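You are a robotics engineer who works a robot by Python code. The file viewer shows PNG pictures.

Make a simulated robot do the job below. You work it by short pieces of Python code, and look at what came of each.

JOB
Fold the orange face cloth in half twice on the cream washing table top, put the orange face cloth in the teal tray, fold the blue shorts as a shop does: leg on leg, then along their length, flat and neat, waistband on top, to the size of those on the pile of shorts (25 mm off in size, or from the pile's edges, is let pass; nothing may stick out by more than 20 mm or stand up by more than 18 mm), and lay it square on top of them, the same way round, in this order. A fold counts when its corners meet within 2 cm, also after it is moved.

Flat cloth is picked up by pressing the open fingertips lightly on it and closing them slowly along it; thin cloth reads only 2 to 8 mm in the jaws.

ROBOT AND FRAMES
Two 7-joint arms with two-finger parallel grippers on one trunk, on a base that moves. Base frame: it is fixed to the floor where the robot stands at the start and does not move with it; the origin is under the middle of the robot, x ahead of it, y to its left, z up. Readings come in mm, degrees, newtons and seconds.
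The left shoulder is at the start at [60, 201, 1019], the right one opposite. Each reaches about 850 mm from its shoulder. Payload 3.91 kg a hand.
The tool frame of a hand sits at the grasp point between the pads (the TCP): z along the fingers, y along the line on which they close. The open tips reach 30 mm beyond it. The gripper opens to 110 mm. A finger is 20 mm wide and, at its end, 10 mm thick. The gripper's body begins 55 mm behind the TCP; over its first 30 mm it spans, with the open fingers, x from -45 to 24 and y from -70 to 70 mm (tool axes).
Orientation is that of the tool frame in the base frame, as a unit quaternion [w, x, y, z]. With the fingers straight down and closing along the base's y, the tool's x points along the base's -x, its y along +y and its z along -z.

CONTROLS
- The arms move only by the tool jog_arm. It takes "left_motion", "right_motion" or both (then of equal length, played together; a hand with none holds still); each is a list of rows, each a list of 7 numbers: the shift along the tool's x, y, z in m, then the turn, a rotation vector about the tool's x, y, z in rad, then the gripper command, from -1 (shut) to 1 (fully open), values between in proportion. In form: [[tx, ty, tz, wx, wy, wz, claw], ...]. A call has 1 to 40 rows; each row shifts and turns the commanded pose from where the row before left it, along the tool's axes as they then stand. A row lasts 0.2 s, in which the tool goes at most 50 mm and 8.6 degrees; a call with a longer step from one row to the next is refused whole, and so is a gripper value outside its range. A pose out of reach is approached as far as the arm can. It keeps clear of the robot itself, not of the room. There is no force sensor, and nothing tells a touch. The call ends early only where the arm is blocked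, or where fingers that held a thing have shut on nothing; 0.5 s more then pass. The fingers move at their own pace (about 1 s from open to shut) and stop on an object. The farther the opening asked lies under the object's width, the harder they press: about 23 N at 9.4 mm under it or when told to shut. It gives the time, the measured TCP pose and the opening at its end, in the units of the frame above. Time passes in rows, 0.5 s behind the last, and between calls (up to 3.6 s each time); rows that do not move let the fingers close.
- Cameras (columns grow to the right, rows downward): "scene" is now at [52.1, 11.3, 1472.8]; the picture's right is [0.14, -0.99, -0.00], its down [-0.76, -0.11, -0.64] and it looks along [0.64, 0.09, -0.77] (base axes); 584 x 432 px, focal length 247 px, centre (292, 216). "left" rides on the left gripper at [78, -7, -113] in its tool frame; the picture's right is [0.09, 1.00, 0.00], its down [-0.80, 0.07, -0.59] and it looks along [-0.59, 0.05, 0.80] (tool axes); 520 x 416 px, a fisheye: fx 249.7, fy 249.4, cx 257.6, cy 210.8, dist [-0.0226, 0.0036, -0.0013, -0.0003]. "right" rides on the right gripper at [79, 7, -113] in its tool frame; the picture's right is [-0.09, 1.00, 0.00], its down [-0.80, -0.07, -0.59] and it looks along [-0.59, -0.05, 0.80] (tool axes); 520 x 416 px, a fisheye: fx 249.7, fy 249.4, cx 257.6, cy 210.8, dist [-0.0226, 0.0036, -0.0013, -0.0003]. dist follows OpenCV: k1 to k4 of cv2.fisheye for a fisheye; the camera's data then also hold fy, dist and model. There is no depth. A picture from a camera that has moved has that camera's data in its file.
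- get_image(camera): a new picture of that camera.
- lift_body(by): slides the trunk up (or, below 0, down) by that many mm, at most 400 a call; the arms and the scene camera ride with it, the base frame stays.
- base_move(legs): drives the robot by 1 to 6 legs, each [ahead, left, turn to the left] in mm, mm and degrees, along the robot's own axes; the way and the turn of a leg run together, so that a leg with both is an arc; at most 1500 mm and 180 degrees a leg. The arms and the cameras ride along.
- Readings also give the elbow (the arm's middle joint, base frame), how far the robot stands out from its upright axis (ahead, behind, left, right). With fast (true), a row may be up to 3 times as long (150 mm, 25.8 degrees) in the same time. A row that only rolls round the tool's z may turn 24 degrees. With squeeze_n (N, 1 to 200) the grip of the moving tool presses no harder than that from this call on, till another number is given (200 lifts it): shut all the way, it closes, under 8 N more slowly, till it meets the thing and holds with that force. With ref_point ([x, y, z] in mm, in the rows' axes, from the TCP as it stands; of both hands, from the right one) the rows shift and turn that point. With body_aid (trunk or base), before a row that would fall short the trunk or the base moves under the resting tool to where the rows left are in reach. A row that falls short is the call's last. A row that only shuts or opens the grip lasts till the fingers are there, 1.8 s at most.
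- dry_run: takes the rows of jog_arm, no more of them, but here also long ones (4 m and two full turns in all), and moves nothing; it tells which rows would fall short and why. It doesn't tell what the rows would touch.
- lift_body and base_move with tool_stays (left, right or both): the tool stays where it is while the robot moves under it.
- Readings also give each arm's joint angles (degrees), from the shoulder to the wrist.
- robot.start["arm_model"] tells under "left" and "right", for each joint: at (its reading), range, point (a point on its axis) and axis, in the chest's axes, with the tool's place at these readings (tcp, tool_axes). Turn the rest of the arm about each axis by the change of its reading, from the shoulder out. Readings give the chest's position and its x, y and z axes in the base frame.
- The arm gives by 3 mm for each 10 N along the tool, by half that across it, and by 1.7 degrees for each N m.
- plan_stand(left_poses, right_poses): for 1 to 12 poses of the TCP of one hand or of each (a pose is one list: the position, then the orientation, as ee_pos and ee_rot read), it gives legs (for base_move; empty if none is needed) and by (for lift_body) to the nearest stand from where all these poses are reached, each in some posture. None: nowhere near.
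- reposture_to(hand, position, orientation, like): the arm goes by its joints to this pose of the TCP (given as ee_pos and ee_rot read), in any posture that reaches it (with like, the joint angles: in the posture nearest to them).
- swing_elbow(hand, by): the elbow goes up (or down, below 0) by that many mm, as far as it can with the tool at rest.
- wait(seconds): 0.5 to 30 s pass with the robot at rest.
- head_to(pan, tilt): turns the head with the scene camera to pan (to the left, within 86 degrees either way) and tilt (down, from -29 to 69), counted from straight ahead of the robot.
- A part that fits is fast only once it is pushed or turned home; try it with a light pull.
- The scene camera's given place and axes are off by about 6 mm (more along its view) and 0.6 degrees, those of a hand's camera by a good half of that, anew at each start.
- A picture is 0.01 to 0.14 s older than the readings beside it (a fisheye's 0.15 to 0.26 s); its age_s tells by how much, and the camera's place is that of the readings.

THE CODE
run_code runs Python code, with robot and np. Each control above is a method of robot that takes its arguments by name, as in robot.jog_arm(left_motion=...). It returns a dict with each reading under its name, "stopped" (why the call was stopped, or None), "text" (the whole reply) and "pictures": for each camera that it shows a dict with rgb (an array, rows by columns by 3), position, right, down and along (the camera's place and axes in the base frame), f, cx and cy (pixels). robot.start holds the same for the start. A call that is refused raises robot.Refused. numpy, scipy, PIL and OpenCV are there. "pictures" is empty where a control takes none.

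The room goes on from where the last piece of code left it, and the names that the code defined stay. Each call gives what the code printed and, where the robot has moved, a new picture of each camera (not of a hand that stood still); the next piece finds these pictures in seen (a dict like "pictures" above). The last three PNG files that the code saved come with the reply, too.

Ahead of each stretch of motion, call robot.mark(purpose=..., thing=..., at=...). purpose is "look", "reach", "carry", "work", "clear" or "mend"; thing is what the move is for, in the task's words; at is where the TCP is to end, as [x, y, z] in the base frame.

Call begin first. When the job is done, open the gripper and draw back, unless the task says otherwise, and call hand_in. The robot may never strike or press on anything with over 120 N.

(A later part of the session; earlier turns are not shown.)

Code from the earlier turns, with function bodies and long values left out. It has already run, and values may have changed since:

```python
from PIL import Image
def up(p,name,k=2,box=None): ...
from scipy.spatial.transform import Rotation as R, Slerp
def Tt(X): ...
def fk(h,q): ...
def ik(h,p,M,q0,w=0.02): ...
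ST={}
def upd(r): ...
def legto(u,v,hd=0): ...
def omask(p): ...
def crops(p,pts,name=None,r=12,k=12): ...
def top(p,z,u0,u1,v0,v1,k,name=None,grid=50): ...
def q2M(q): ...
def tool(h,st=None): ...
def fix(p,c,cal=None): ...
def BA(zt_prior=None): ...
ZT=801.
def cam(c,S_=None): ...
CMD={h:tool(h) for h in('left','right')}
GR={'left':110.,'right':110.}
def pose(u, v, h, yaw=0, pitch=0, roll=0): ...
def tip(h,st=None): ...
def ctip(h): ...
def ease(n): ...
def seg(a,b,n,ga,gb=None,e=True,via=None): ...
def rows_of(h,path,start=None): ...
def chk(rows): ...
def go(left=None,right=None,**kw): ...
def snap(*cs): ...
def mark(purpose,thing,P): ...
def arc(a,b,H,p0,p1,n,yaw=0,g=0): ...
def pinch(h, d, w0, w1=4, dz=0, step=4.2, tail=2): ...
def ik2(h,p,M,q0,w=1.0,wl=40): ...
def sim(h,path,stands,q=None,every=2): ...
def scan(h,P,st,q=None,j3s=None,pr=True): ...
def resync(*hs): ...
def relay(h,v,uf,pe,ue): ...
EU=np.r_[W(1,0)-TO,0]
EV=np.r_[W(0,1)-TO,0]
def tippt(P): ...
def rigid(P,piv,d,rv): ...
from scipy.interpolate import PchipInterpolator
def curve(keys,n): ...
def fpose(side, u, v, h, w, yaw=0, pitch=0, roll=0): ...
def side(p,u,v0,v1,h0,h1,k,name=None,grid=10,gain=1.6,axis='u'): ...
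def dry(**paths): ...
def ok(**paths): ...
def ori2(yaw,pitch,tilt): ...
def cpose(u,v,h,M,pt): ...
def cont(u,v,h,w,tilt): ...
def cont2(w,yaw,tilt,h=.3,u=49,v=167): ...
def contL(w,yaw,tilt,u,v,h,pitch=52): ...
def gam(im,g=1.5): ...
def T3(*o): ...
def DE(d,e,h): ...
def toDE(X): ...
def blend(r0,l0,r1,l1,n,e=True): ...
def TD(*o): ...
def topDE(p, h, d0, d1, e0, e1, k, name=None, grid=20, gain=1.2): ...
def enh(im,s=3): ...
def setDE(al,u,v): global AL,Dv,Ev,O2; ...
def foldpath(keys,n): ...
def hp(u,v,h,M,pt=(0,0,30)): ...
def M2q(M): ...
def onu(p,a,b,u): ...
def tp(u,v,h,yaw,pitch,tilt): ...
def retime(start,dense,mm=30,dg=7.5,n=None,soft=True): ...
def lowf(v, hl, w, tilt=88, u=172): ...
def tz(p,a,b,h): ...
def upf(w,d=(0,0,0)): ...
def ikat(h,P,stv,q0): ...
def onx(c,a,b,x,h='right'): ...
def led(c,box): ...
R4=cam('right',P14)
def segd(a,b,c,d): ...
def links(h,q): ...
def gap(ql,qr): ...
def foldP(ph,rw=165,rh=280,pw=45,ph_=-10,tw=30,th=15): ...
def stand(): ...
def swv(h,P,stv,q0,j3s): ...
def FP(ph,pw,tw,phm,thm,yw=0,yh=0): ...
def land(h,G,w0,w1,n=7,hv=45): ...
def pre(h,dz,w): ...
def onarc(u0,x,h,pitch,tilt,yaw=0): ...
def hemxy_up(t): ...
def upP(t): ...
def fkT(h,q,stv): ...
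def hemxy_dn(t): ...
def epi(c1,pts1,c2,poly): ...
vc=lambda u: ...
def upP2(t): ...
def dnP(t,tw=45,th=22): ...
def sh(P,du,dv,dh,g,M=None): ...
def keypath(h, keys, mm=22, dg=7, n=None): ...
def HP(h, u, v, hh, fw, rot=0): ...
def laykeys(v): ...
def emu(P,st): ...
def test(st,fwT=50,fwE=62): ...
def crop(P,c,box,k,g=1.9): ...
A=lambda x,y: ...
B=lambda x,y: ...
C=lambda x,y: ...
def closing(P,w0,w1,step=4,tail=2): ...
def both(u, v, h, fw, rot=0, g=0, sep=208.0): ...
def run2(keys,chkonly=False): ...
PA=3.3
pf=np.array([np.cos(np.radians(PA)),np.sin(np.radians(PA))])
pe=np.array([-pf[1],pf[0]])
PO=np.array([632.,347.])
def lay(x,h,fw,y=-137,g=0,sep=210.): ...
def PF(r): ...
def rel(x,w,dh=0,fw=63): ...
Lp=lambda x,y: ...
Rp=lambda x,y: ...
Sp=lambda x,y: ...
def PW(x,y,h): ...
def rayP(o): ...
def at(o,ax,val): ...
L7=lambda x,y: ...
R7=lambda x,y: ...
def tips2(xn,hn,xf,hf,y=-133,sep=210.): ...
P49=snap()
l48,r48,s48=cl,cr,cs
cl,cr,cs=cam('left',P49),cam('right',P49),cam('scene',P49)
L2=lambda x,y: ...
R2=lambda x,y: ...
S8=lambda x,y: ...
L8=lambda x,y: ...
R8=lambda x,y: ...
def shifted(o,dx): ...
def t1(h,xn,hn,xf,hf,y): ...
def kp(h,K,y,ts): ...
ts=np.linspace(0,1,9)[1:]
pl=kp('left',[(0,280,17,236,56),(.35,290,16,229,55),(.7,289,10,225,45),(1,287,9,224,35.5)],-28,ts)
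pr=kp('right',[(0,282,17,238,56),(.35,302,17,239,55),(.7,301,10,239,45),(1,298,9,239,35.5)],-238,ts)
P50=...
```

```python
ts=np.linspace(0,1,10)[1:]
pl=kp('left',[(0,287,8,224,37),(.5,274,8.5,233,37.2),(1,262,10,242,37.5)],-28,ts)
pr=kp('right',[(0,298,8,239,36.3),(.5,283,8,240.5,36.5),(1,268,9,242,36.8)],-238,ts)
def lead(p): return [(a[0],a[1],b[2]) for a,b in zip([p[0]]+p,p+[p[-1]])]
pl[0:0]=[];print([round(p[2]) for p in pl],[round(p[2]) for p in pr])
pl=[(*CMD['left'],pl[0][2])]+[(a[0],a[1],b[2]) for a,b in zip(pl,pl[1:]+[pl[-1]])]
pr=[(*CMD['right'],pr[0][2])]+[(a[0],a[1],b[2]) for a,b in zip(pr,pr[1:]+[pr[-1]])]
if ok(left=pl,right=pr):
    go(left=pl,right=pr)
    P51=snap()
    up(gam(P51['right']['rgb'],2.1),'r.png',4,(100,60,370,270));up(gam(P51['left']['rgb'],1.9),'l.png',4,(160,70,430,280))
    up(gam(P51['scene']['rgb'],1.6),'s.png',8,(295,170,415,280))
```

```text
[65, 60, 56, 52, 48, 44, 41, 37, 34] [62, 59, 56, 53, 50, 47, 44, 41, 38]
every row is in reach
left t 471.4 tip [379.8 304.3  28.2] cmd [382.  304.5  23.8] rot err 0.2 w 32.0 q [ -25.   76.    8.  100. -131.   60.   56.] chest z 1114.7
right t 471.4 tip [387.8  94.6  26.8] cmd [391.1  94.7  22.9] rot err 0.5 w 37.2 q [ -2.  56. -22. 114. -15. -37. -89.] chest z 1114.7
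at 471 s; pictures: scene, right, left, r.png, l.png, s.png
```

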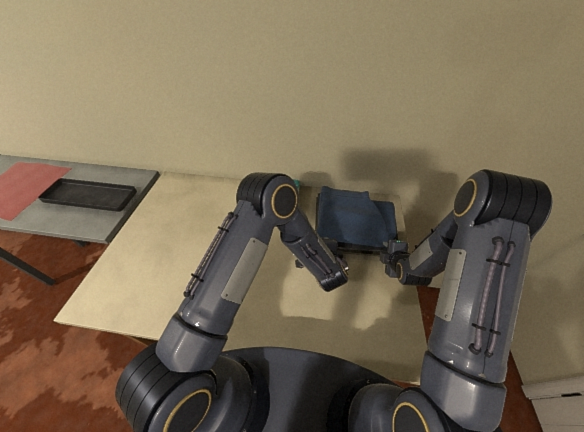

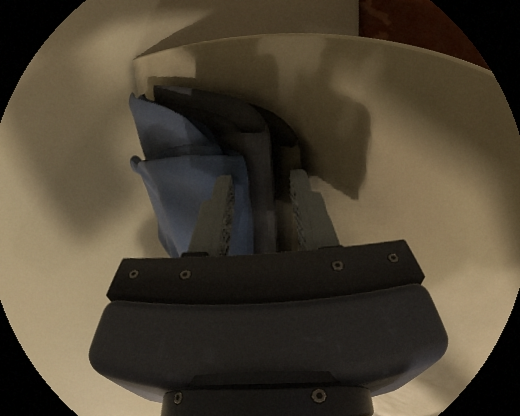

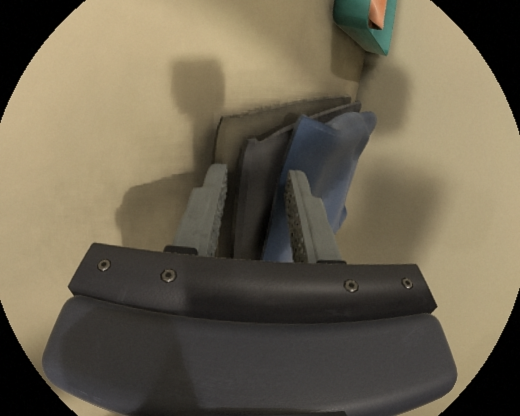

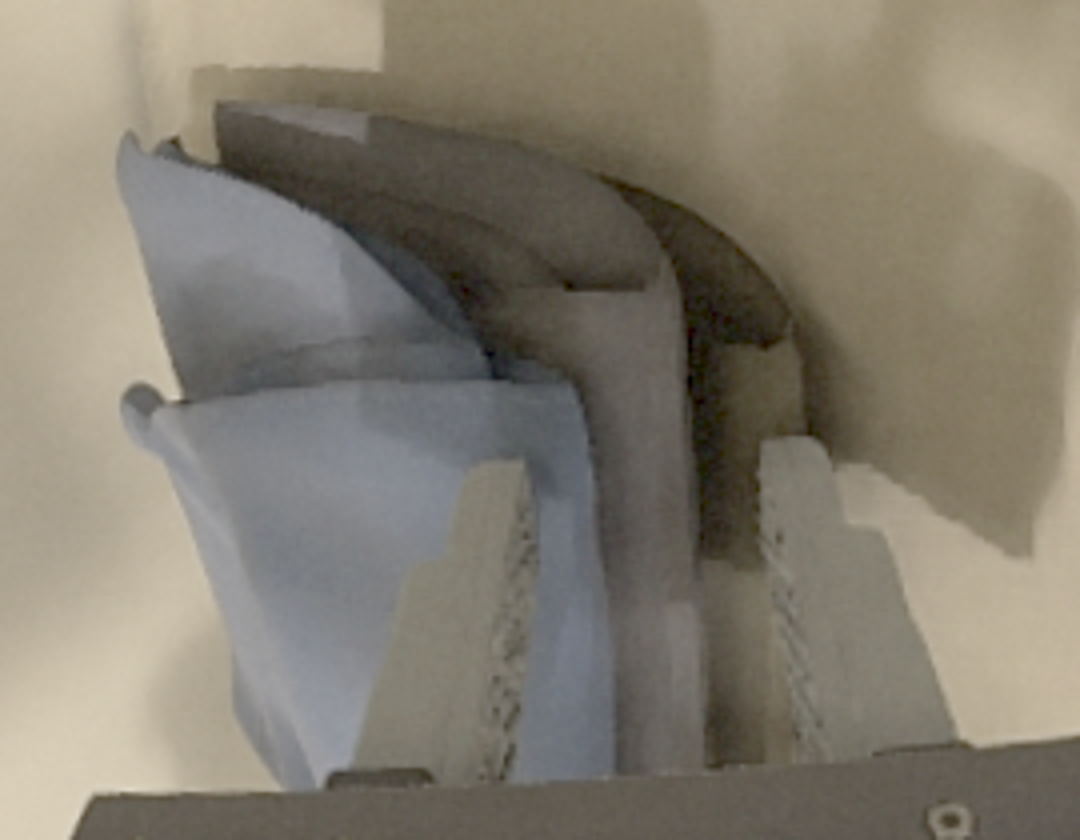

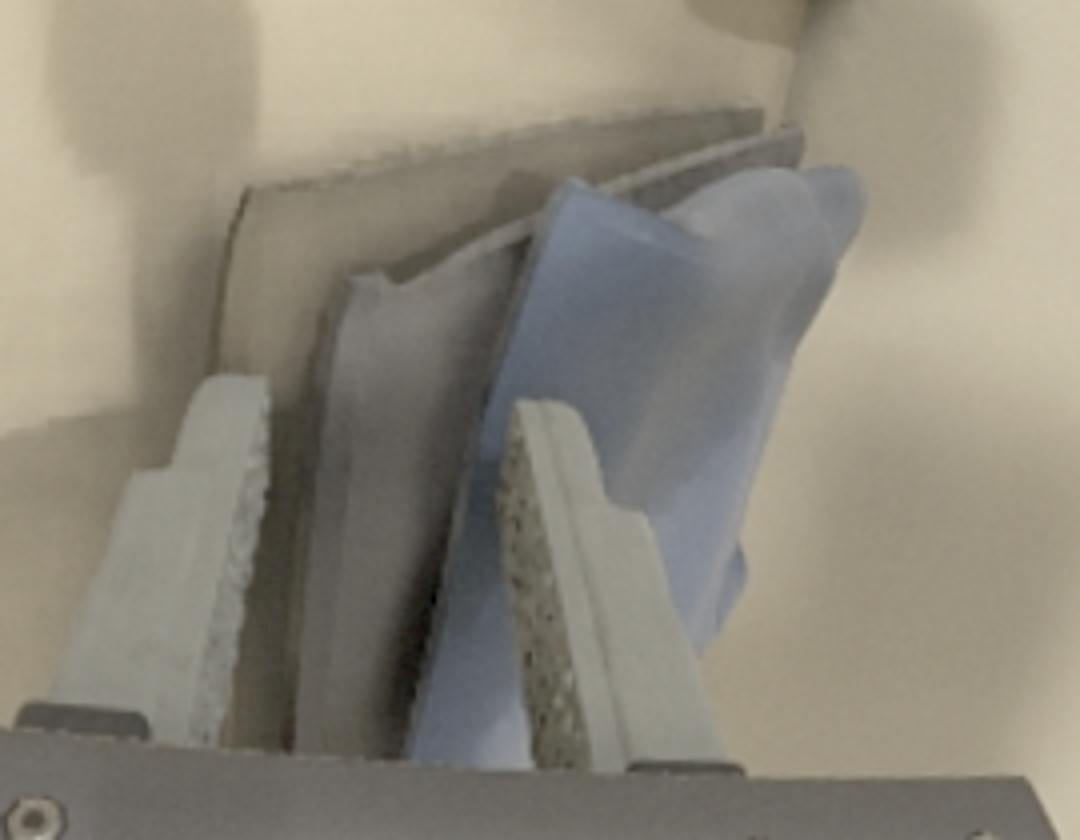

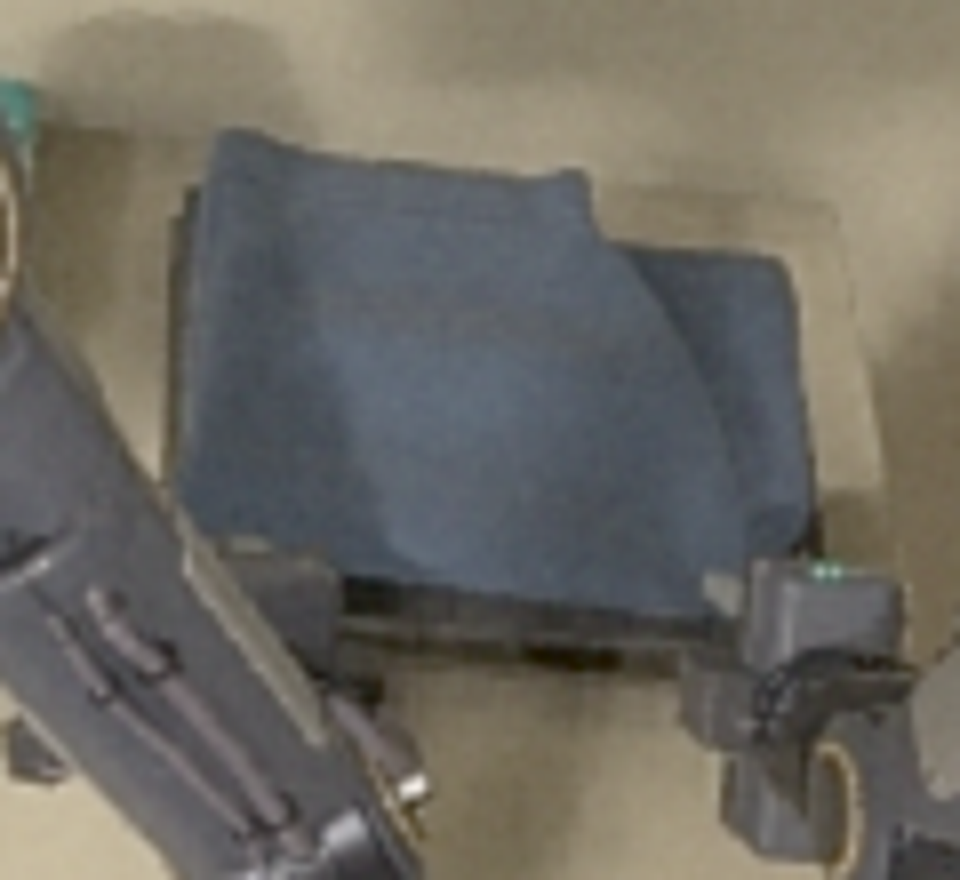

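```python
def views(P):
    global cl,cr,cs,L4,R4,S8,L2,R2
    cl,cr,cs=cam('left',P),cam('right',P),cam('scene',P)
    a,b,c=cl,cr,cs
    L4=lambda x,y:(a,160+x/4,70+y/4);R4=lambda x,y:(b,100+x/4,60+y/4);S8=lambda x,y:(c,295+x/8,170+y/8)
    L2=lambda x,y:(a,x/2,y/2);R2=lambda x,y:(b,x/2,y/2)
views(P50);print('before: top NL',at(L4(272,288),2,24),'low NL',at(L4(205,186),2,11),'hem2',at(R4(18,172),2,17),'top R',at(R4(690,298),2,26),'low R',at(R4(810,335),2,11),'fold L',at(L4(585,220),2,48),'fold R',at(R4(572,405),2,42))
views(P51);print('now: top NL',at(L4(352,277),2,24),'low NL',at(L4(246,187),2,11),'hem2',at(R4(218,102),2,17),'top R',at(R4(645,290),2,26),'low R',at(R4(785,335),2,11),'fold L',at(L4(572,180),2,48),'fold R',at(R4(575,382),2,42))
print('far left',PF(T3(L4(802,128),S8(187,188))),'low far left',PF(T3(L4(762,108),S8(173,217))),'waist outer',PF(T3(R4(125,398),S8(578,170))),'waist fold',PF(T3(L4(860,185),S8(235,128))),'hem',PF(T3(R4(120,160),S8(775,260))))
def ftips(h):
    p,M=tool(h);w=ST[h+'_gripper_width'];return [PF(Tt(p+30*M[:,2]+s*w/2*M[:,1])-[0,0,ZT])[0] for s in(1,-1)]
print(ftips('left'),ftips('right'))
```

```text
before: top NL [275.0, -2.0, 24.0] low NL [281.0, 9.0, 11.0] hem2 [102.0, -306.0, 17.0] top R [279.0, -274.0, 26.0] low R [293.0, -263.0, 11.0] fold L [244.0, 15.0, 48.0] fold R [266.0, -262.0, 42.0]
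now: top NL [261.0, -1.0, 24.0] low NL [269.0, 11.0, 11.0] hem2 [79.0, -306.0, 17.0] top R [260.0, -274.0, 26.0] low R [274.0, -265.0, 11.0] fold L [248.0, 17.0, 48.0] fold R [261.0, -265.0, 42.0]
far left ([-11.0, -1.0, 20.0], [1.2, 1.2]) low far left ([-2.0, 4.0, 5.0], [0.1, 0.1]) waist outer ([-9.0, -202.0, 50.0], [0.1, 0.1]) waist fold ([-36.0, -22.0, 42.0], [3.9, 3.9]) hem ([39.0, -296.0, 40.0], [1.3, 1.3])
[[245.0, -28.0, 41.0], [264.0, -28.0, 15.0]] [[271.0, -238.0, 13.0], [246.0, -238.0, 40.0]]
at 471 s; pictures: none, as the robot has not moved
```

```python
ts=np.linspace(0,1,8)[1:]
pl=kp('left',[(0,263,12,243,39),(.3,266,23,238,53),(.65,266,24,216,52),(1,264,20.5,213,37)],-28,ts)
pr=kp('right',[(0,270,11,244,38.5),(.3,272,21,243,49),(.65,267,23,235,47),(1,263,20.5,234,37.5)],-238,ts)
print([round(p[2]) for p in pl],[round(p[2]) for p in pr])
if ok(left=pl,right=pr):
    mark('mend','blue shorts',pl[-1]);go(left=pl+[pl[-1]],right=pr+[pr[-1]])
    print(ftips('left'),ftips('right'))
    P52=snap()
    up(gam(P52['right']['rgb'],2.1),'r.png',4,(100,60,370,270));up(gam(P52['left']['rgb'],1.9),'l.png',4,(200,70,470,280))
    up(gam(P52['scene']['rgb'],1.6),'s.png',8,(295,170,415,280))
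```

```text
[37, 41, 46, 55, 58, 56, 54] [40, 40, 40, 41, 39, 37, 34]
every row is in reach
left t 473.3 tip [396.  305.7  31.2] cmd [395.5 305.3  28.8] rot err 0.3 w 54.0 q [-13.  70.  21.  80. -74.  47. -10.] chest z 1114.8
right t 473.3 tip [396.5  95.2  29.8] cmd [397.6  95.1  29. ] rot err 0.3 w 33.5 q [ -3.  51. -20. 105. -17.  -7. -86.] chest z 1114.8
[[212.0, -28.0, 40.0], [264.0, -28.0, 23.0]] [[264.0, -238.0, 21.0], [235.0, -238.0, 38.0]]
at 473 s; pictures: scene, right, left, r.png, l.png, s.png
```

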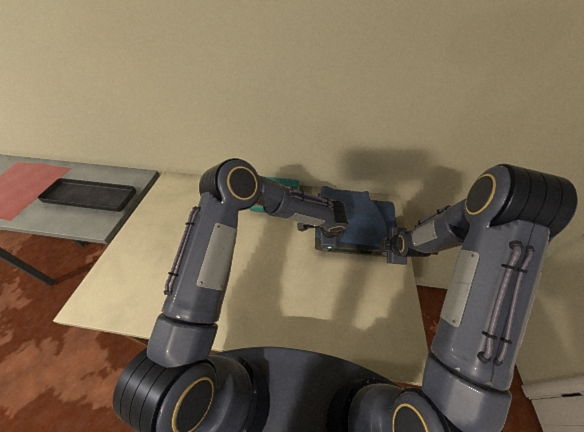

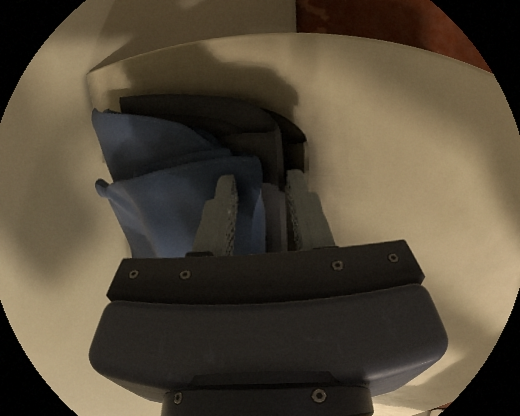

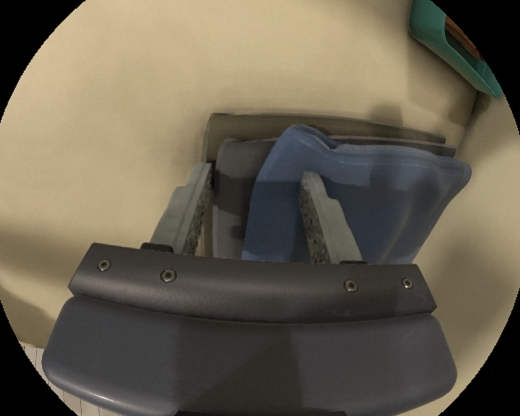

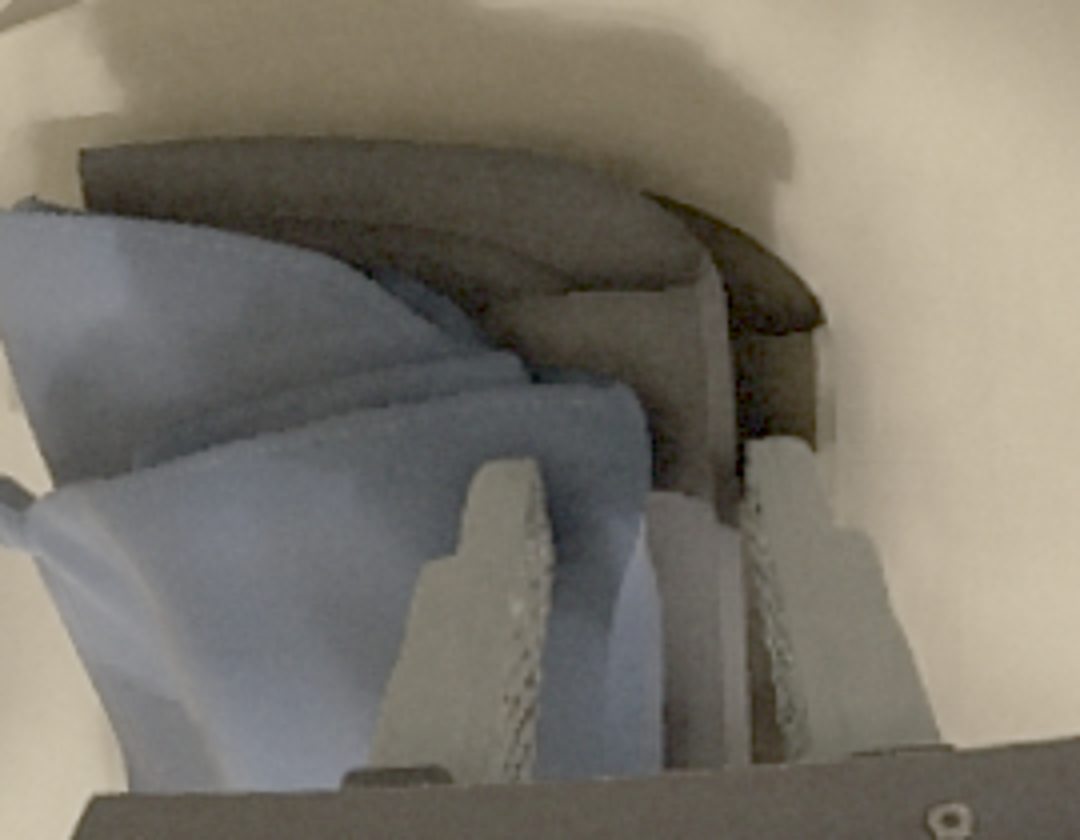

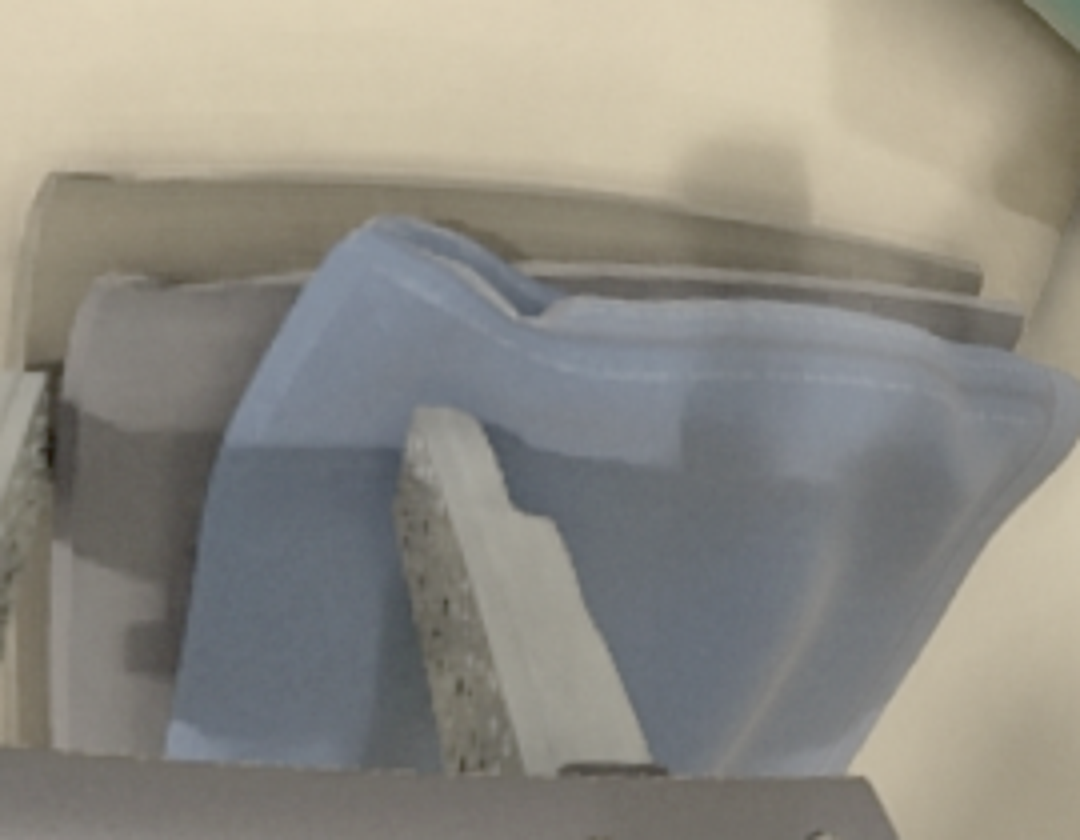

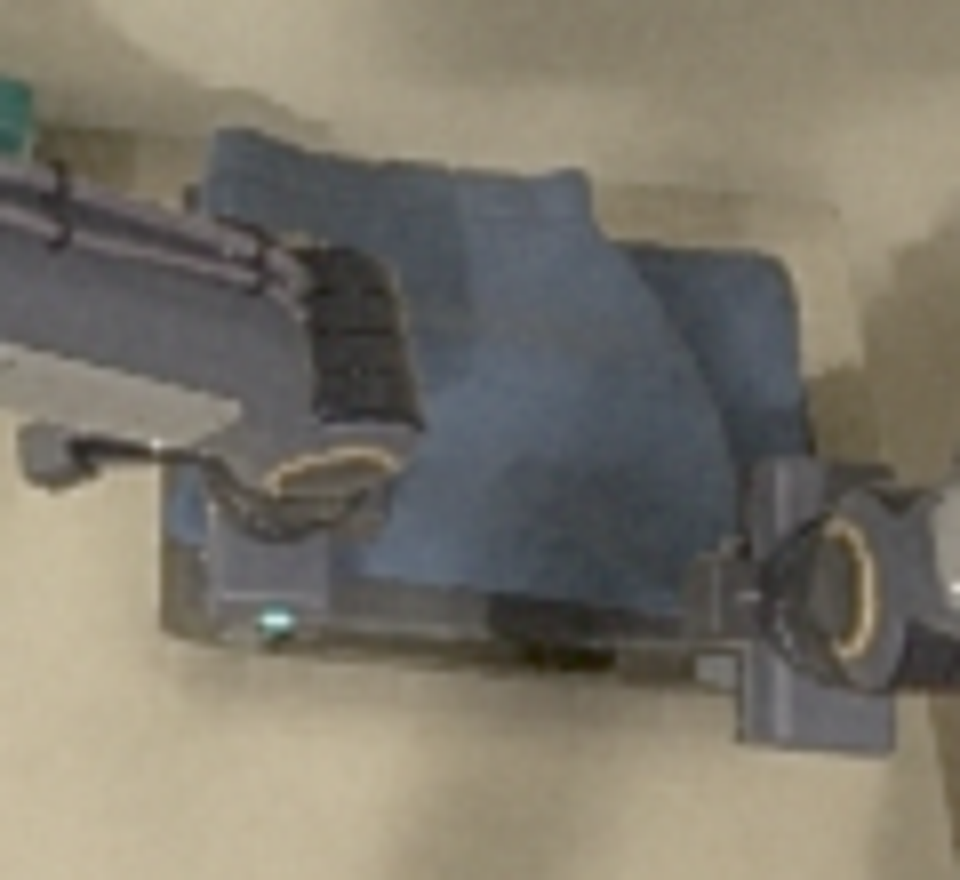

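```python
views(P52);Lq=lambda x,y:(cl,200+x/4,70+y/4)
print(rayP(Lq(0,0))[0].round(),'fold edge',[[at(Lq(*p),2,h) for h in(38,48)] for p in[(385,220),(300,290),(220,460),(168,740)]])
print('top NL',at(Lq(100,280),2,24),'far left',[at(Lq(1022,318),2,h) for h in(20,24,28)],'left edge',[[at(Lq(*p),2,h) for h in(38,46)] for p in[(570,298),(800,302),(1000,352)]])
print('scene corner',[at(S8(172,535),2,h) for h in(38,48,58)],PF(T3(Lq(385,220),S8(170,520))))
ts=np.linspace(0,1,6)[1:]
pl=kp('left',[(0,264,20.5,213,37),(1,263,20.5,228,37.3)],-28,ts)
pl=[(*CMD['left'],pl[0][2])]+[(a[0],a[1],b[2]) for a,b in zip(pl,pl[1:]+[pl[-1]])]
go(left=pl+[pl[-1]]);print(ftips('left'))
P53=snap()
up(gam(P53['left']['rgb'],1.9),'l.png',4,(200,70,470,280));up(gam(P53['scene']['rgb'],1.6),'s.png',8,(295,170,415,280))
```

```text
[285.  48. 155.] fold edge [[[222.0, 10.0, 38.0], [227.0, 14.0, 48.0]], [[233.0, -0.0, 38.0], [237.0, 4.0, 48.0]], [[242.0, -26.0, 38.0], [246.0, -20.0, 48.0]], [[246.0, -85.0, 38.0], [250.0, -73.0, 48.0]]]
top NL [257.0, -3.0, 24.0] far left [[-12.0, -4.0, 20.0], [-3.0, -2.0, 24.0], [5.0, -1.0, 28.0]] left edge [[[187.0, -1.0, 38.0], [193.0, 2.0, 46.0]], [[129.0, 1.0, 38.0], [140.0, 4.0, 46.0]], [[33.0, -7.0, 38.0], [51.0, -3.0, 46.0]]]
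scene corner [[230.0, 4.0, 38.0], [237.0, 4.0, 48.0], [244.0, 5.0, 58.0]] ([212.0, 4.0, 22.0], [1.4, 1.4])
left t 474.9 tip [389.1 305.9  29.4] cmd [388.5 304.9  28.9] rot err 0.3 w 39.0 q [-18.  68.  14.  88. -86.  41.   7.] chest z 1114.6
[[227.0, -27.0, 38.0], [262.0, -27.0, 21.0]]
at 475 s; pictures: scene, left, l.png, s.png
```

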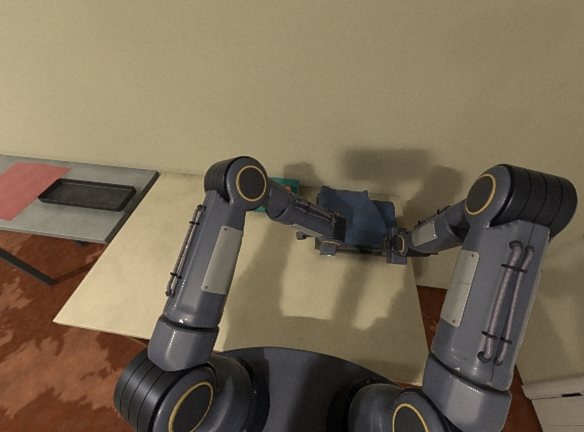

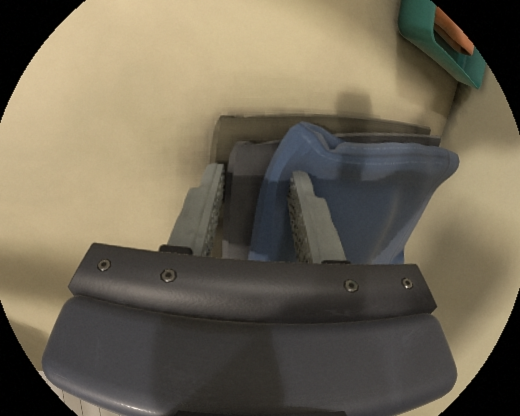

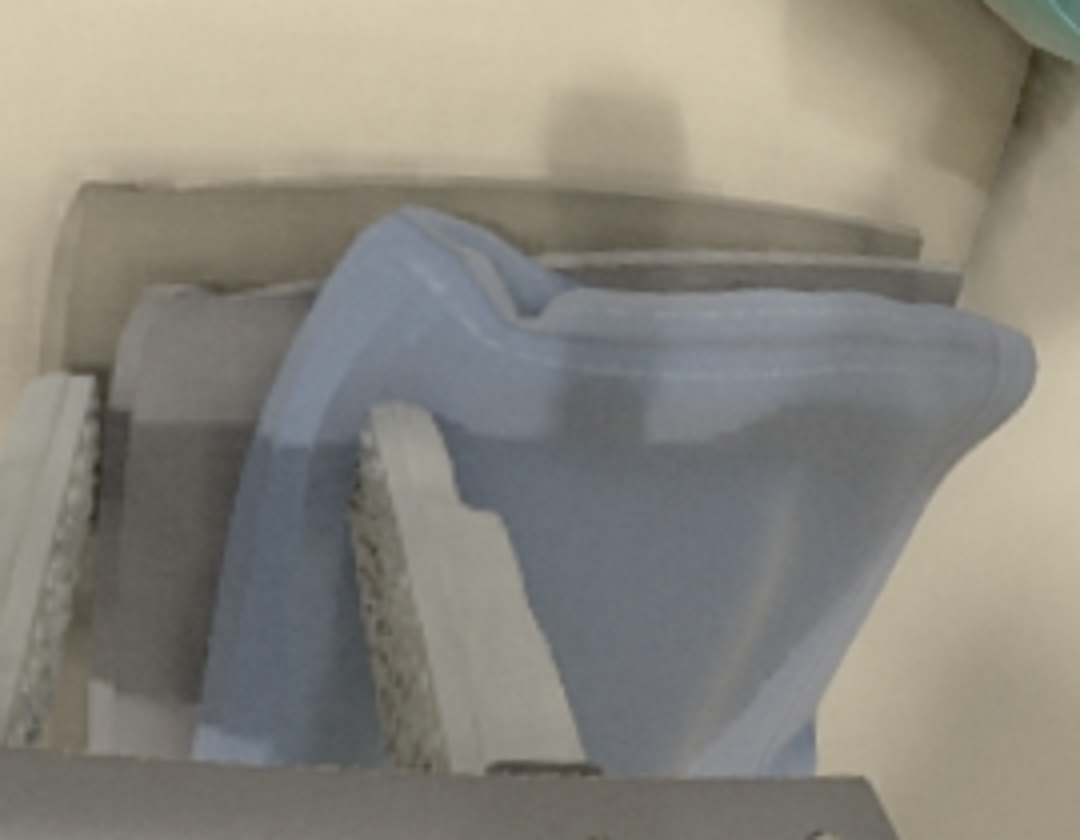

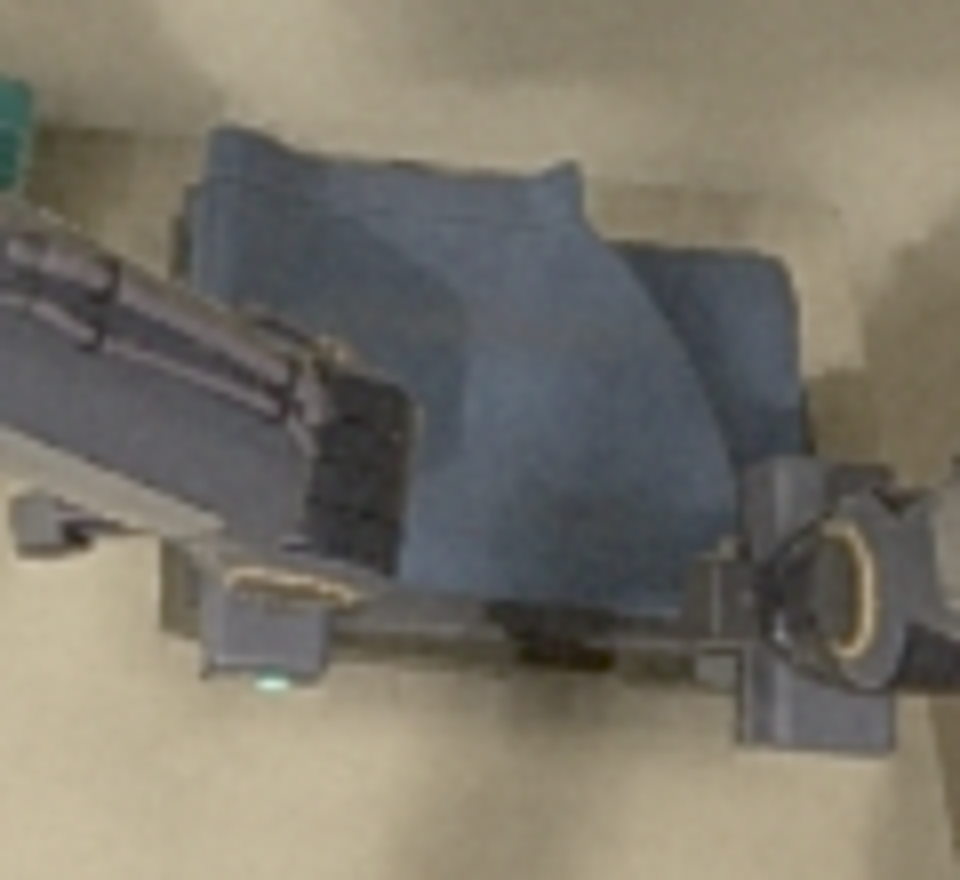

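```python
views(P53);Lq=lambda x,y:(cl,200+x/4,70+y/4)
print('fold edge',[[at(Lq(*p),2,h) for h in(38,48)] for p in[(408,208),(315,295),(250,460),(195,740)]],'top NL',at(Lq(148,288),2,24),'far left',at(Lq(962,272),2,24))
def pp(h,x,y,hh,fw,g=0,rot=PA):
    c=PO-x*pf+y*pe;return (*HP(h,c[0],c[1],hh,fw,rot),g)
def thru(h,Ps,n,mm=30,dg=7):
    P=[(*CMD[h],GR[h])]+list(Ps);T=np.array([tippt(p) for p in P]);s=np.r_[0,np.cumsum(np.sqrt(np.linalg.norm(np.diff(T,axis=0),axis=1)+1))]
    f=PchipInterpolator(s,T);sl=Slerp(s,R.from_matrix([p[1] for p in P]));d=[]
    for t in np.linspace(0,s[-1],160)[1:]:
        M=sl(min(t,s[-1])).as_matrix();d.append((f(t)-30*M[:,2],M,float(np.interp(t,s,[p[2] for p in P]))))
    return retime(CMD[h],d,mm,dg,n=n)
pl=thru('left',[pp('left',246,-28,62,25,40),pp('left',170,-24,105,32,20),pp('left',70,-22,100,42,0)],12)
pr=thru('right',[pp('right',251,-238,62,30,35),pp('right',170,-220,105,32,20),pp('right',70,-196,100,36,0)],12)
if ok(left=pl,right=pr):
    mark('reach','blue shorts',pp('right',10,-192,40,38));go(left=pl,right=pr)
    P54=snap()
    up(gam(P54['right']['rgb'],2.1),'r.png',2);up(gam(P54['left']['rgb'],1.9),'l.png',2)
    up(gam(P54['scene']['rgb'],1.6),'s.png',8,(295,170,415,280))
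```

```text
fold edge [[[226.0, 13.0, 38.0], [233.0, 16.0, 48.0]], [[239.0, 0.0, 38.0], [245.0, 5.0, 48.0]], [[246.0, -25.0, 38.0], [251.0, -18.0, 48.0]], [[250.0, -83.0, 38.0], [255.0, -70.0, 48.0]]] top NL [257.0, -3.0, 24.0] far left [-11.0, -1.0, 24.0]
every row is in reach
left t 478.0 tip [563.6 322.1 100.1] cmd [563.4 321.  100. ] rot err 0.4 w 0.0 q [-15.  74.  15.  59. -87.  40. -11.] chest z 1115.3
right t 478.0 tip [573.3 147.9 100.4] cmd [573.4 147.3 100. ] rot err 0.2 w 0.0 q [ -6.  61. -13.  67. -16.  18. -83.] chest z 1115.3
at 478 s; pictures: scene, right, left, r.png, l.png, s.png
```

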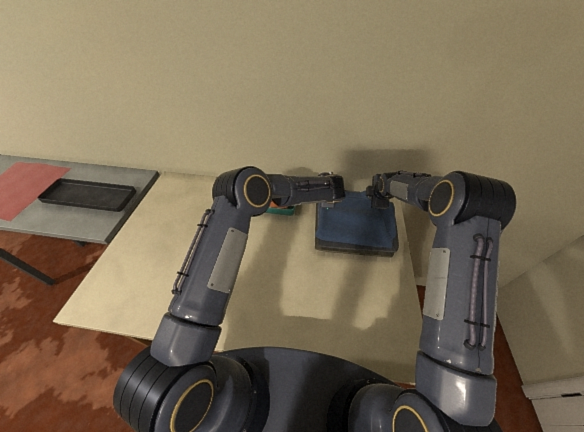

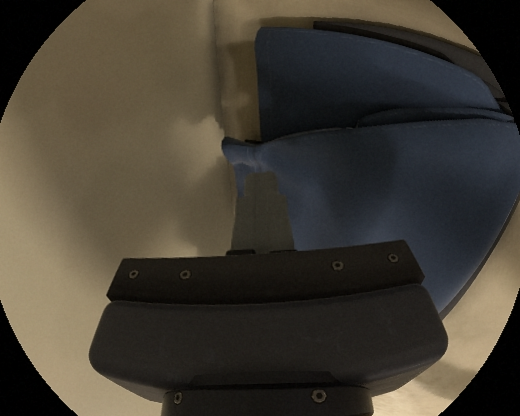

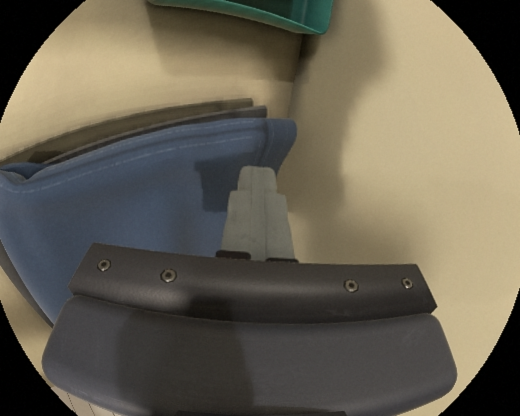

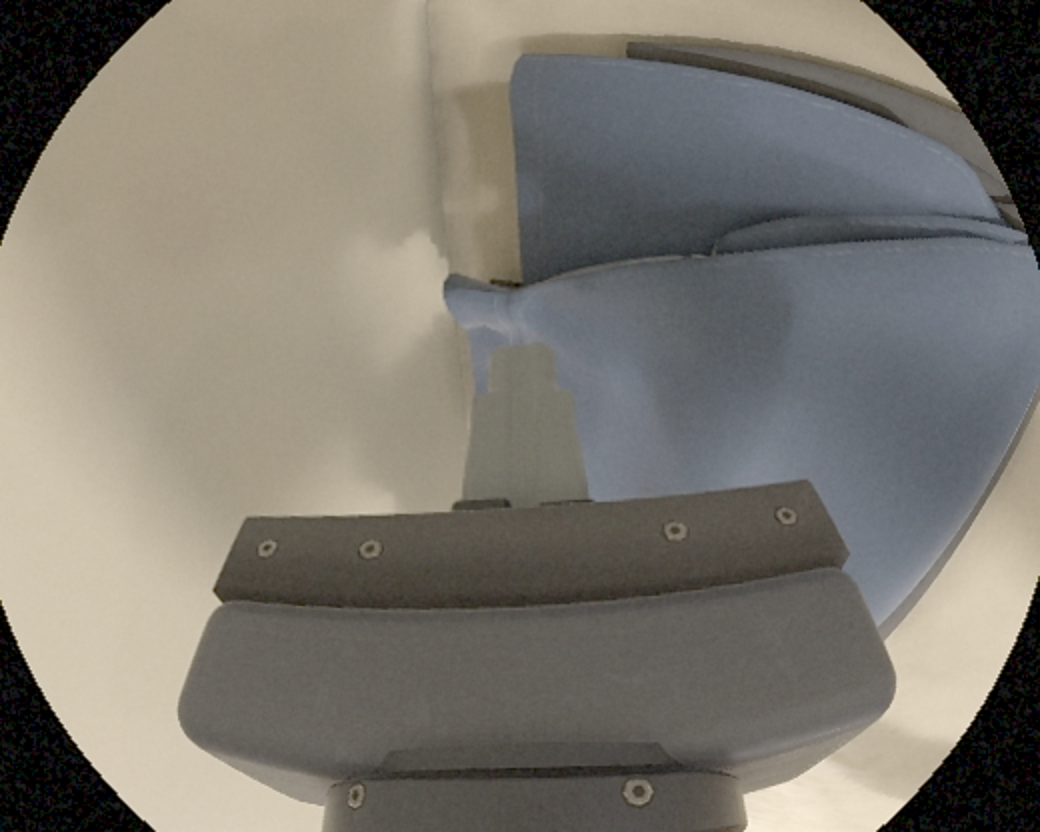

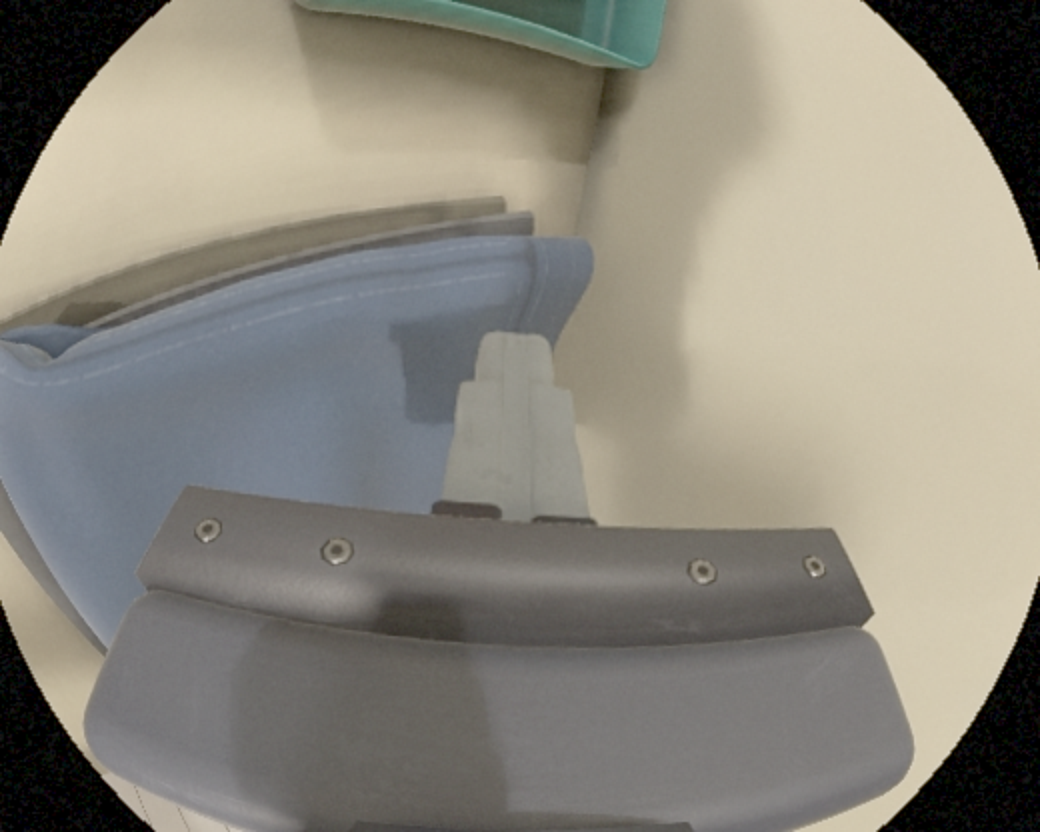

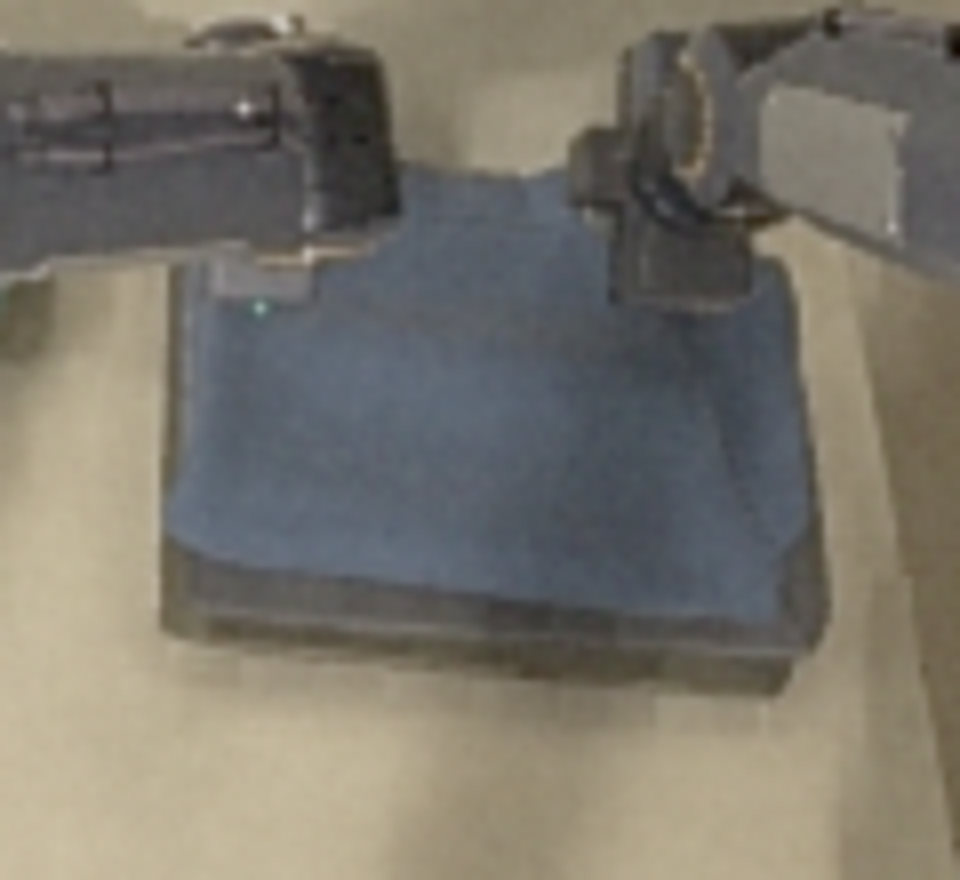

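```python
P54=snap()
l53,s53,r52=cam('left',P53),cam('scene',P53),cam('right',P52)
views(P54)
Image.fromarray(crop(P54,'left',(220,85,320,185),10,2.0)).save('b.png');Image.fromarray(crop(P54,'right',(205,110,305,210),10,2.3)).save('a.png')
Image.fromarray(gam(top(cs,ZT+32,340,700,0,400,2.4,grid=20),1.9)).save('t.png')
print(rayP(L2(0,0))[0].round(),rayP(R2(0,0))[0].round())
print('pile far left',PF(T3(L2(532,213),(l53,200+962/4,70+272/4))),PF(T3(L2(532,213),(s53,295+187/8,170+188/8))),[at(L2(532,213),2,h) for h in(20,24,28)])
for h in(35,42,50,58): print(h,'waist fold',at(L2(592,252),2,h),at((s53,295+228/8,170+127/8),2,h),at((l53,200+1036/4,70+360/4),2,h),'outer',at(R2(445,285),2,h),at((s53,295+572/8,170+162/8),2,h))
print('pile outer waist',[at(R2(491,281),2,h) for h in(20,24,28)],'hem2',at(R2(627,44),2,17),'blue hem',[at(R2(515,62),2,h) for h in(34,40)])
print('near edge top slab',[at(S8(*p),2,24) for p in[(195,608),(500,632),(810,655)]],'fold',[at(S8(*p),2,38) for p in[(172,535),(230,562),(400,585),(600,610),(740,625)]])
```

```text
[163.  54. 195.] [ 157. -279.  215.]
pile far left ([-4.0, 1.0, 27.0], [1.2, 1.2]) ([-22.0, -3.0, 8.0], [0.0, 0.0]) [[-10.0, 1.0, 20.0], [-6.0, 2.0, 24.0], [-2.0, 3.0, 28.0]]
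35 waist fold [-43.0, -19.0, 35.0] [-43.0, -23.0, 35.0] [-101.0, -31.0, 35.0] outer [-29.0, -188.0, 35.0] [-31.0, -205.0, 35.0]
42 waist fold [-34.0, -16.0, 42.0] [-35.0, -22.0, 42.0] [-76.0, -26.0, 42.0] outer [-22.0, -192.0, 42.0] [-23.0, -202.0, 42.0]
50 waist fold [-24.0, -13.0, 50.0] [-27.0, -21.0, 50.0] [-46.0, -20.0, 50.0] outer [-14.0, -196.0, 50.0] [-15.0, -199.0, 50.0]
58 waist fold [-14.0, -9.0, 58.0] [-18.0, -20.0, 58.0] [-16.0, -14.0, 58.0] outer [-5.0, -200.0, 58.0] [-6.0, -196.0, 58.0]
pile outer waist [[-9.0, -188.0, 20.0], [-6.0, -189.0, 24.0], [-2.0, -191.0, 28.0]] hem2 [73.0, -306.0, 17.0] blue hem [[30.0, -300.0, 34.0], [34.0, -300.0, 40.0]]
near edge top slab [[258.0, -8.0, 24.0], [260.0, -143.0, 24.0], [261.0, -277.0, 24.0]] fold [[229.0, 3.0, 38.0], [242.0, -23.0, 38.0], [248.0, -97.0, 38.0], [254.0, -184.0, 38.0], [257.0, -244.0, 38.0]]
at 478 s; pictures: b.png, a.png, t.png
```

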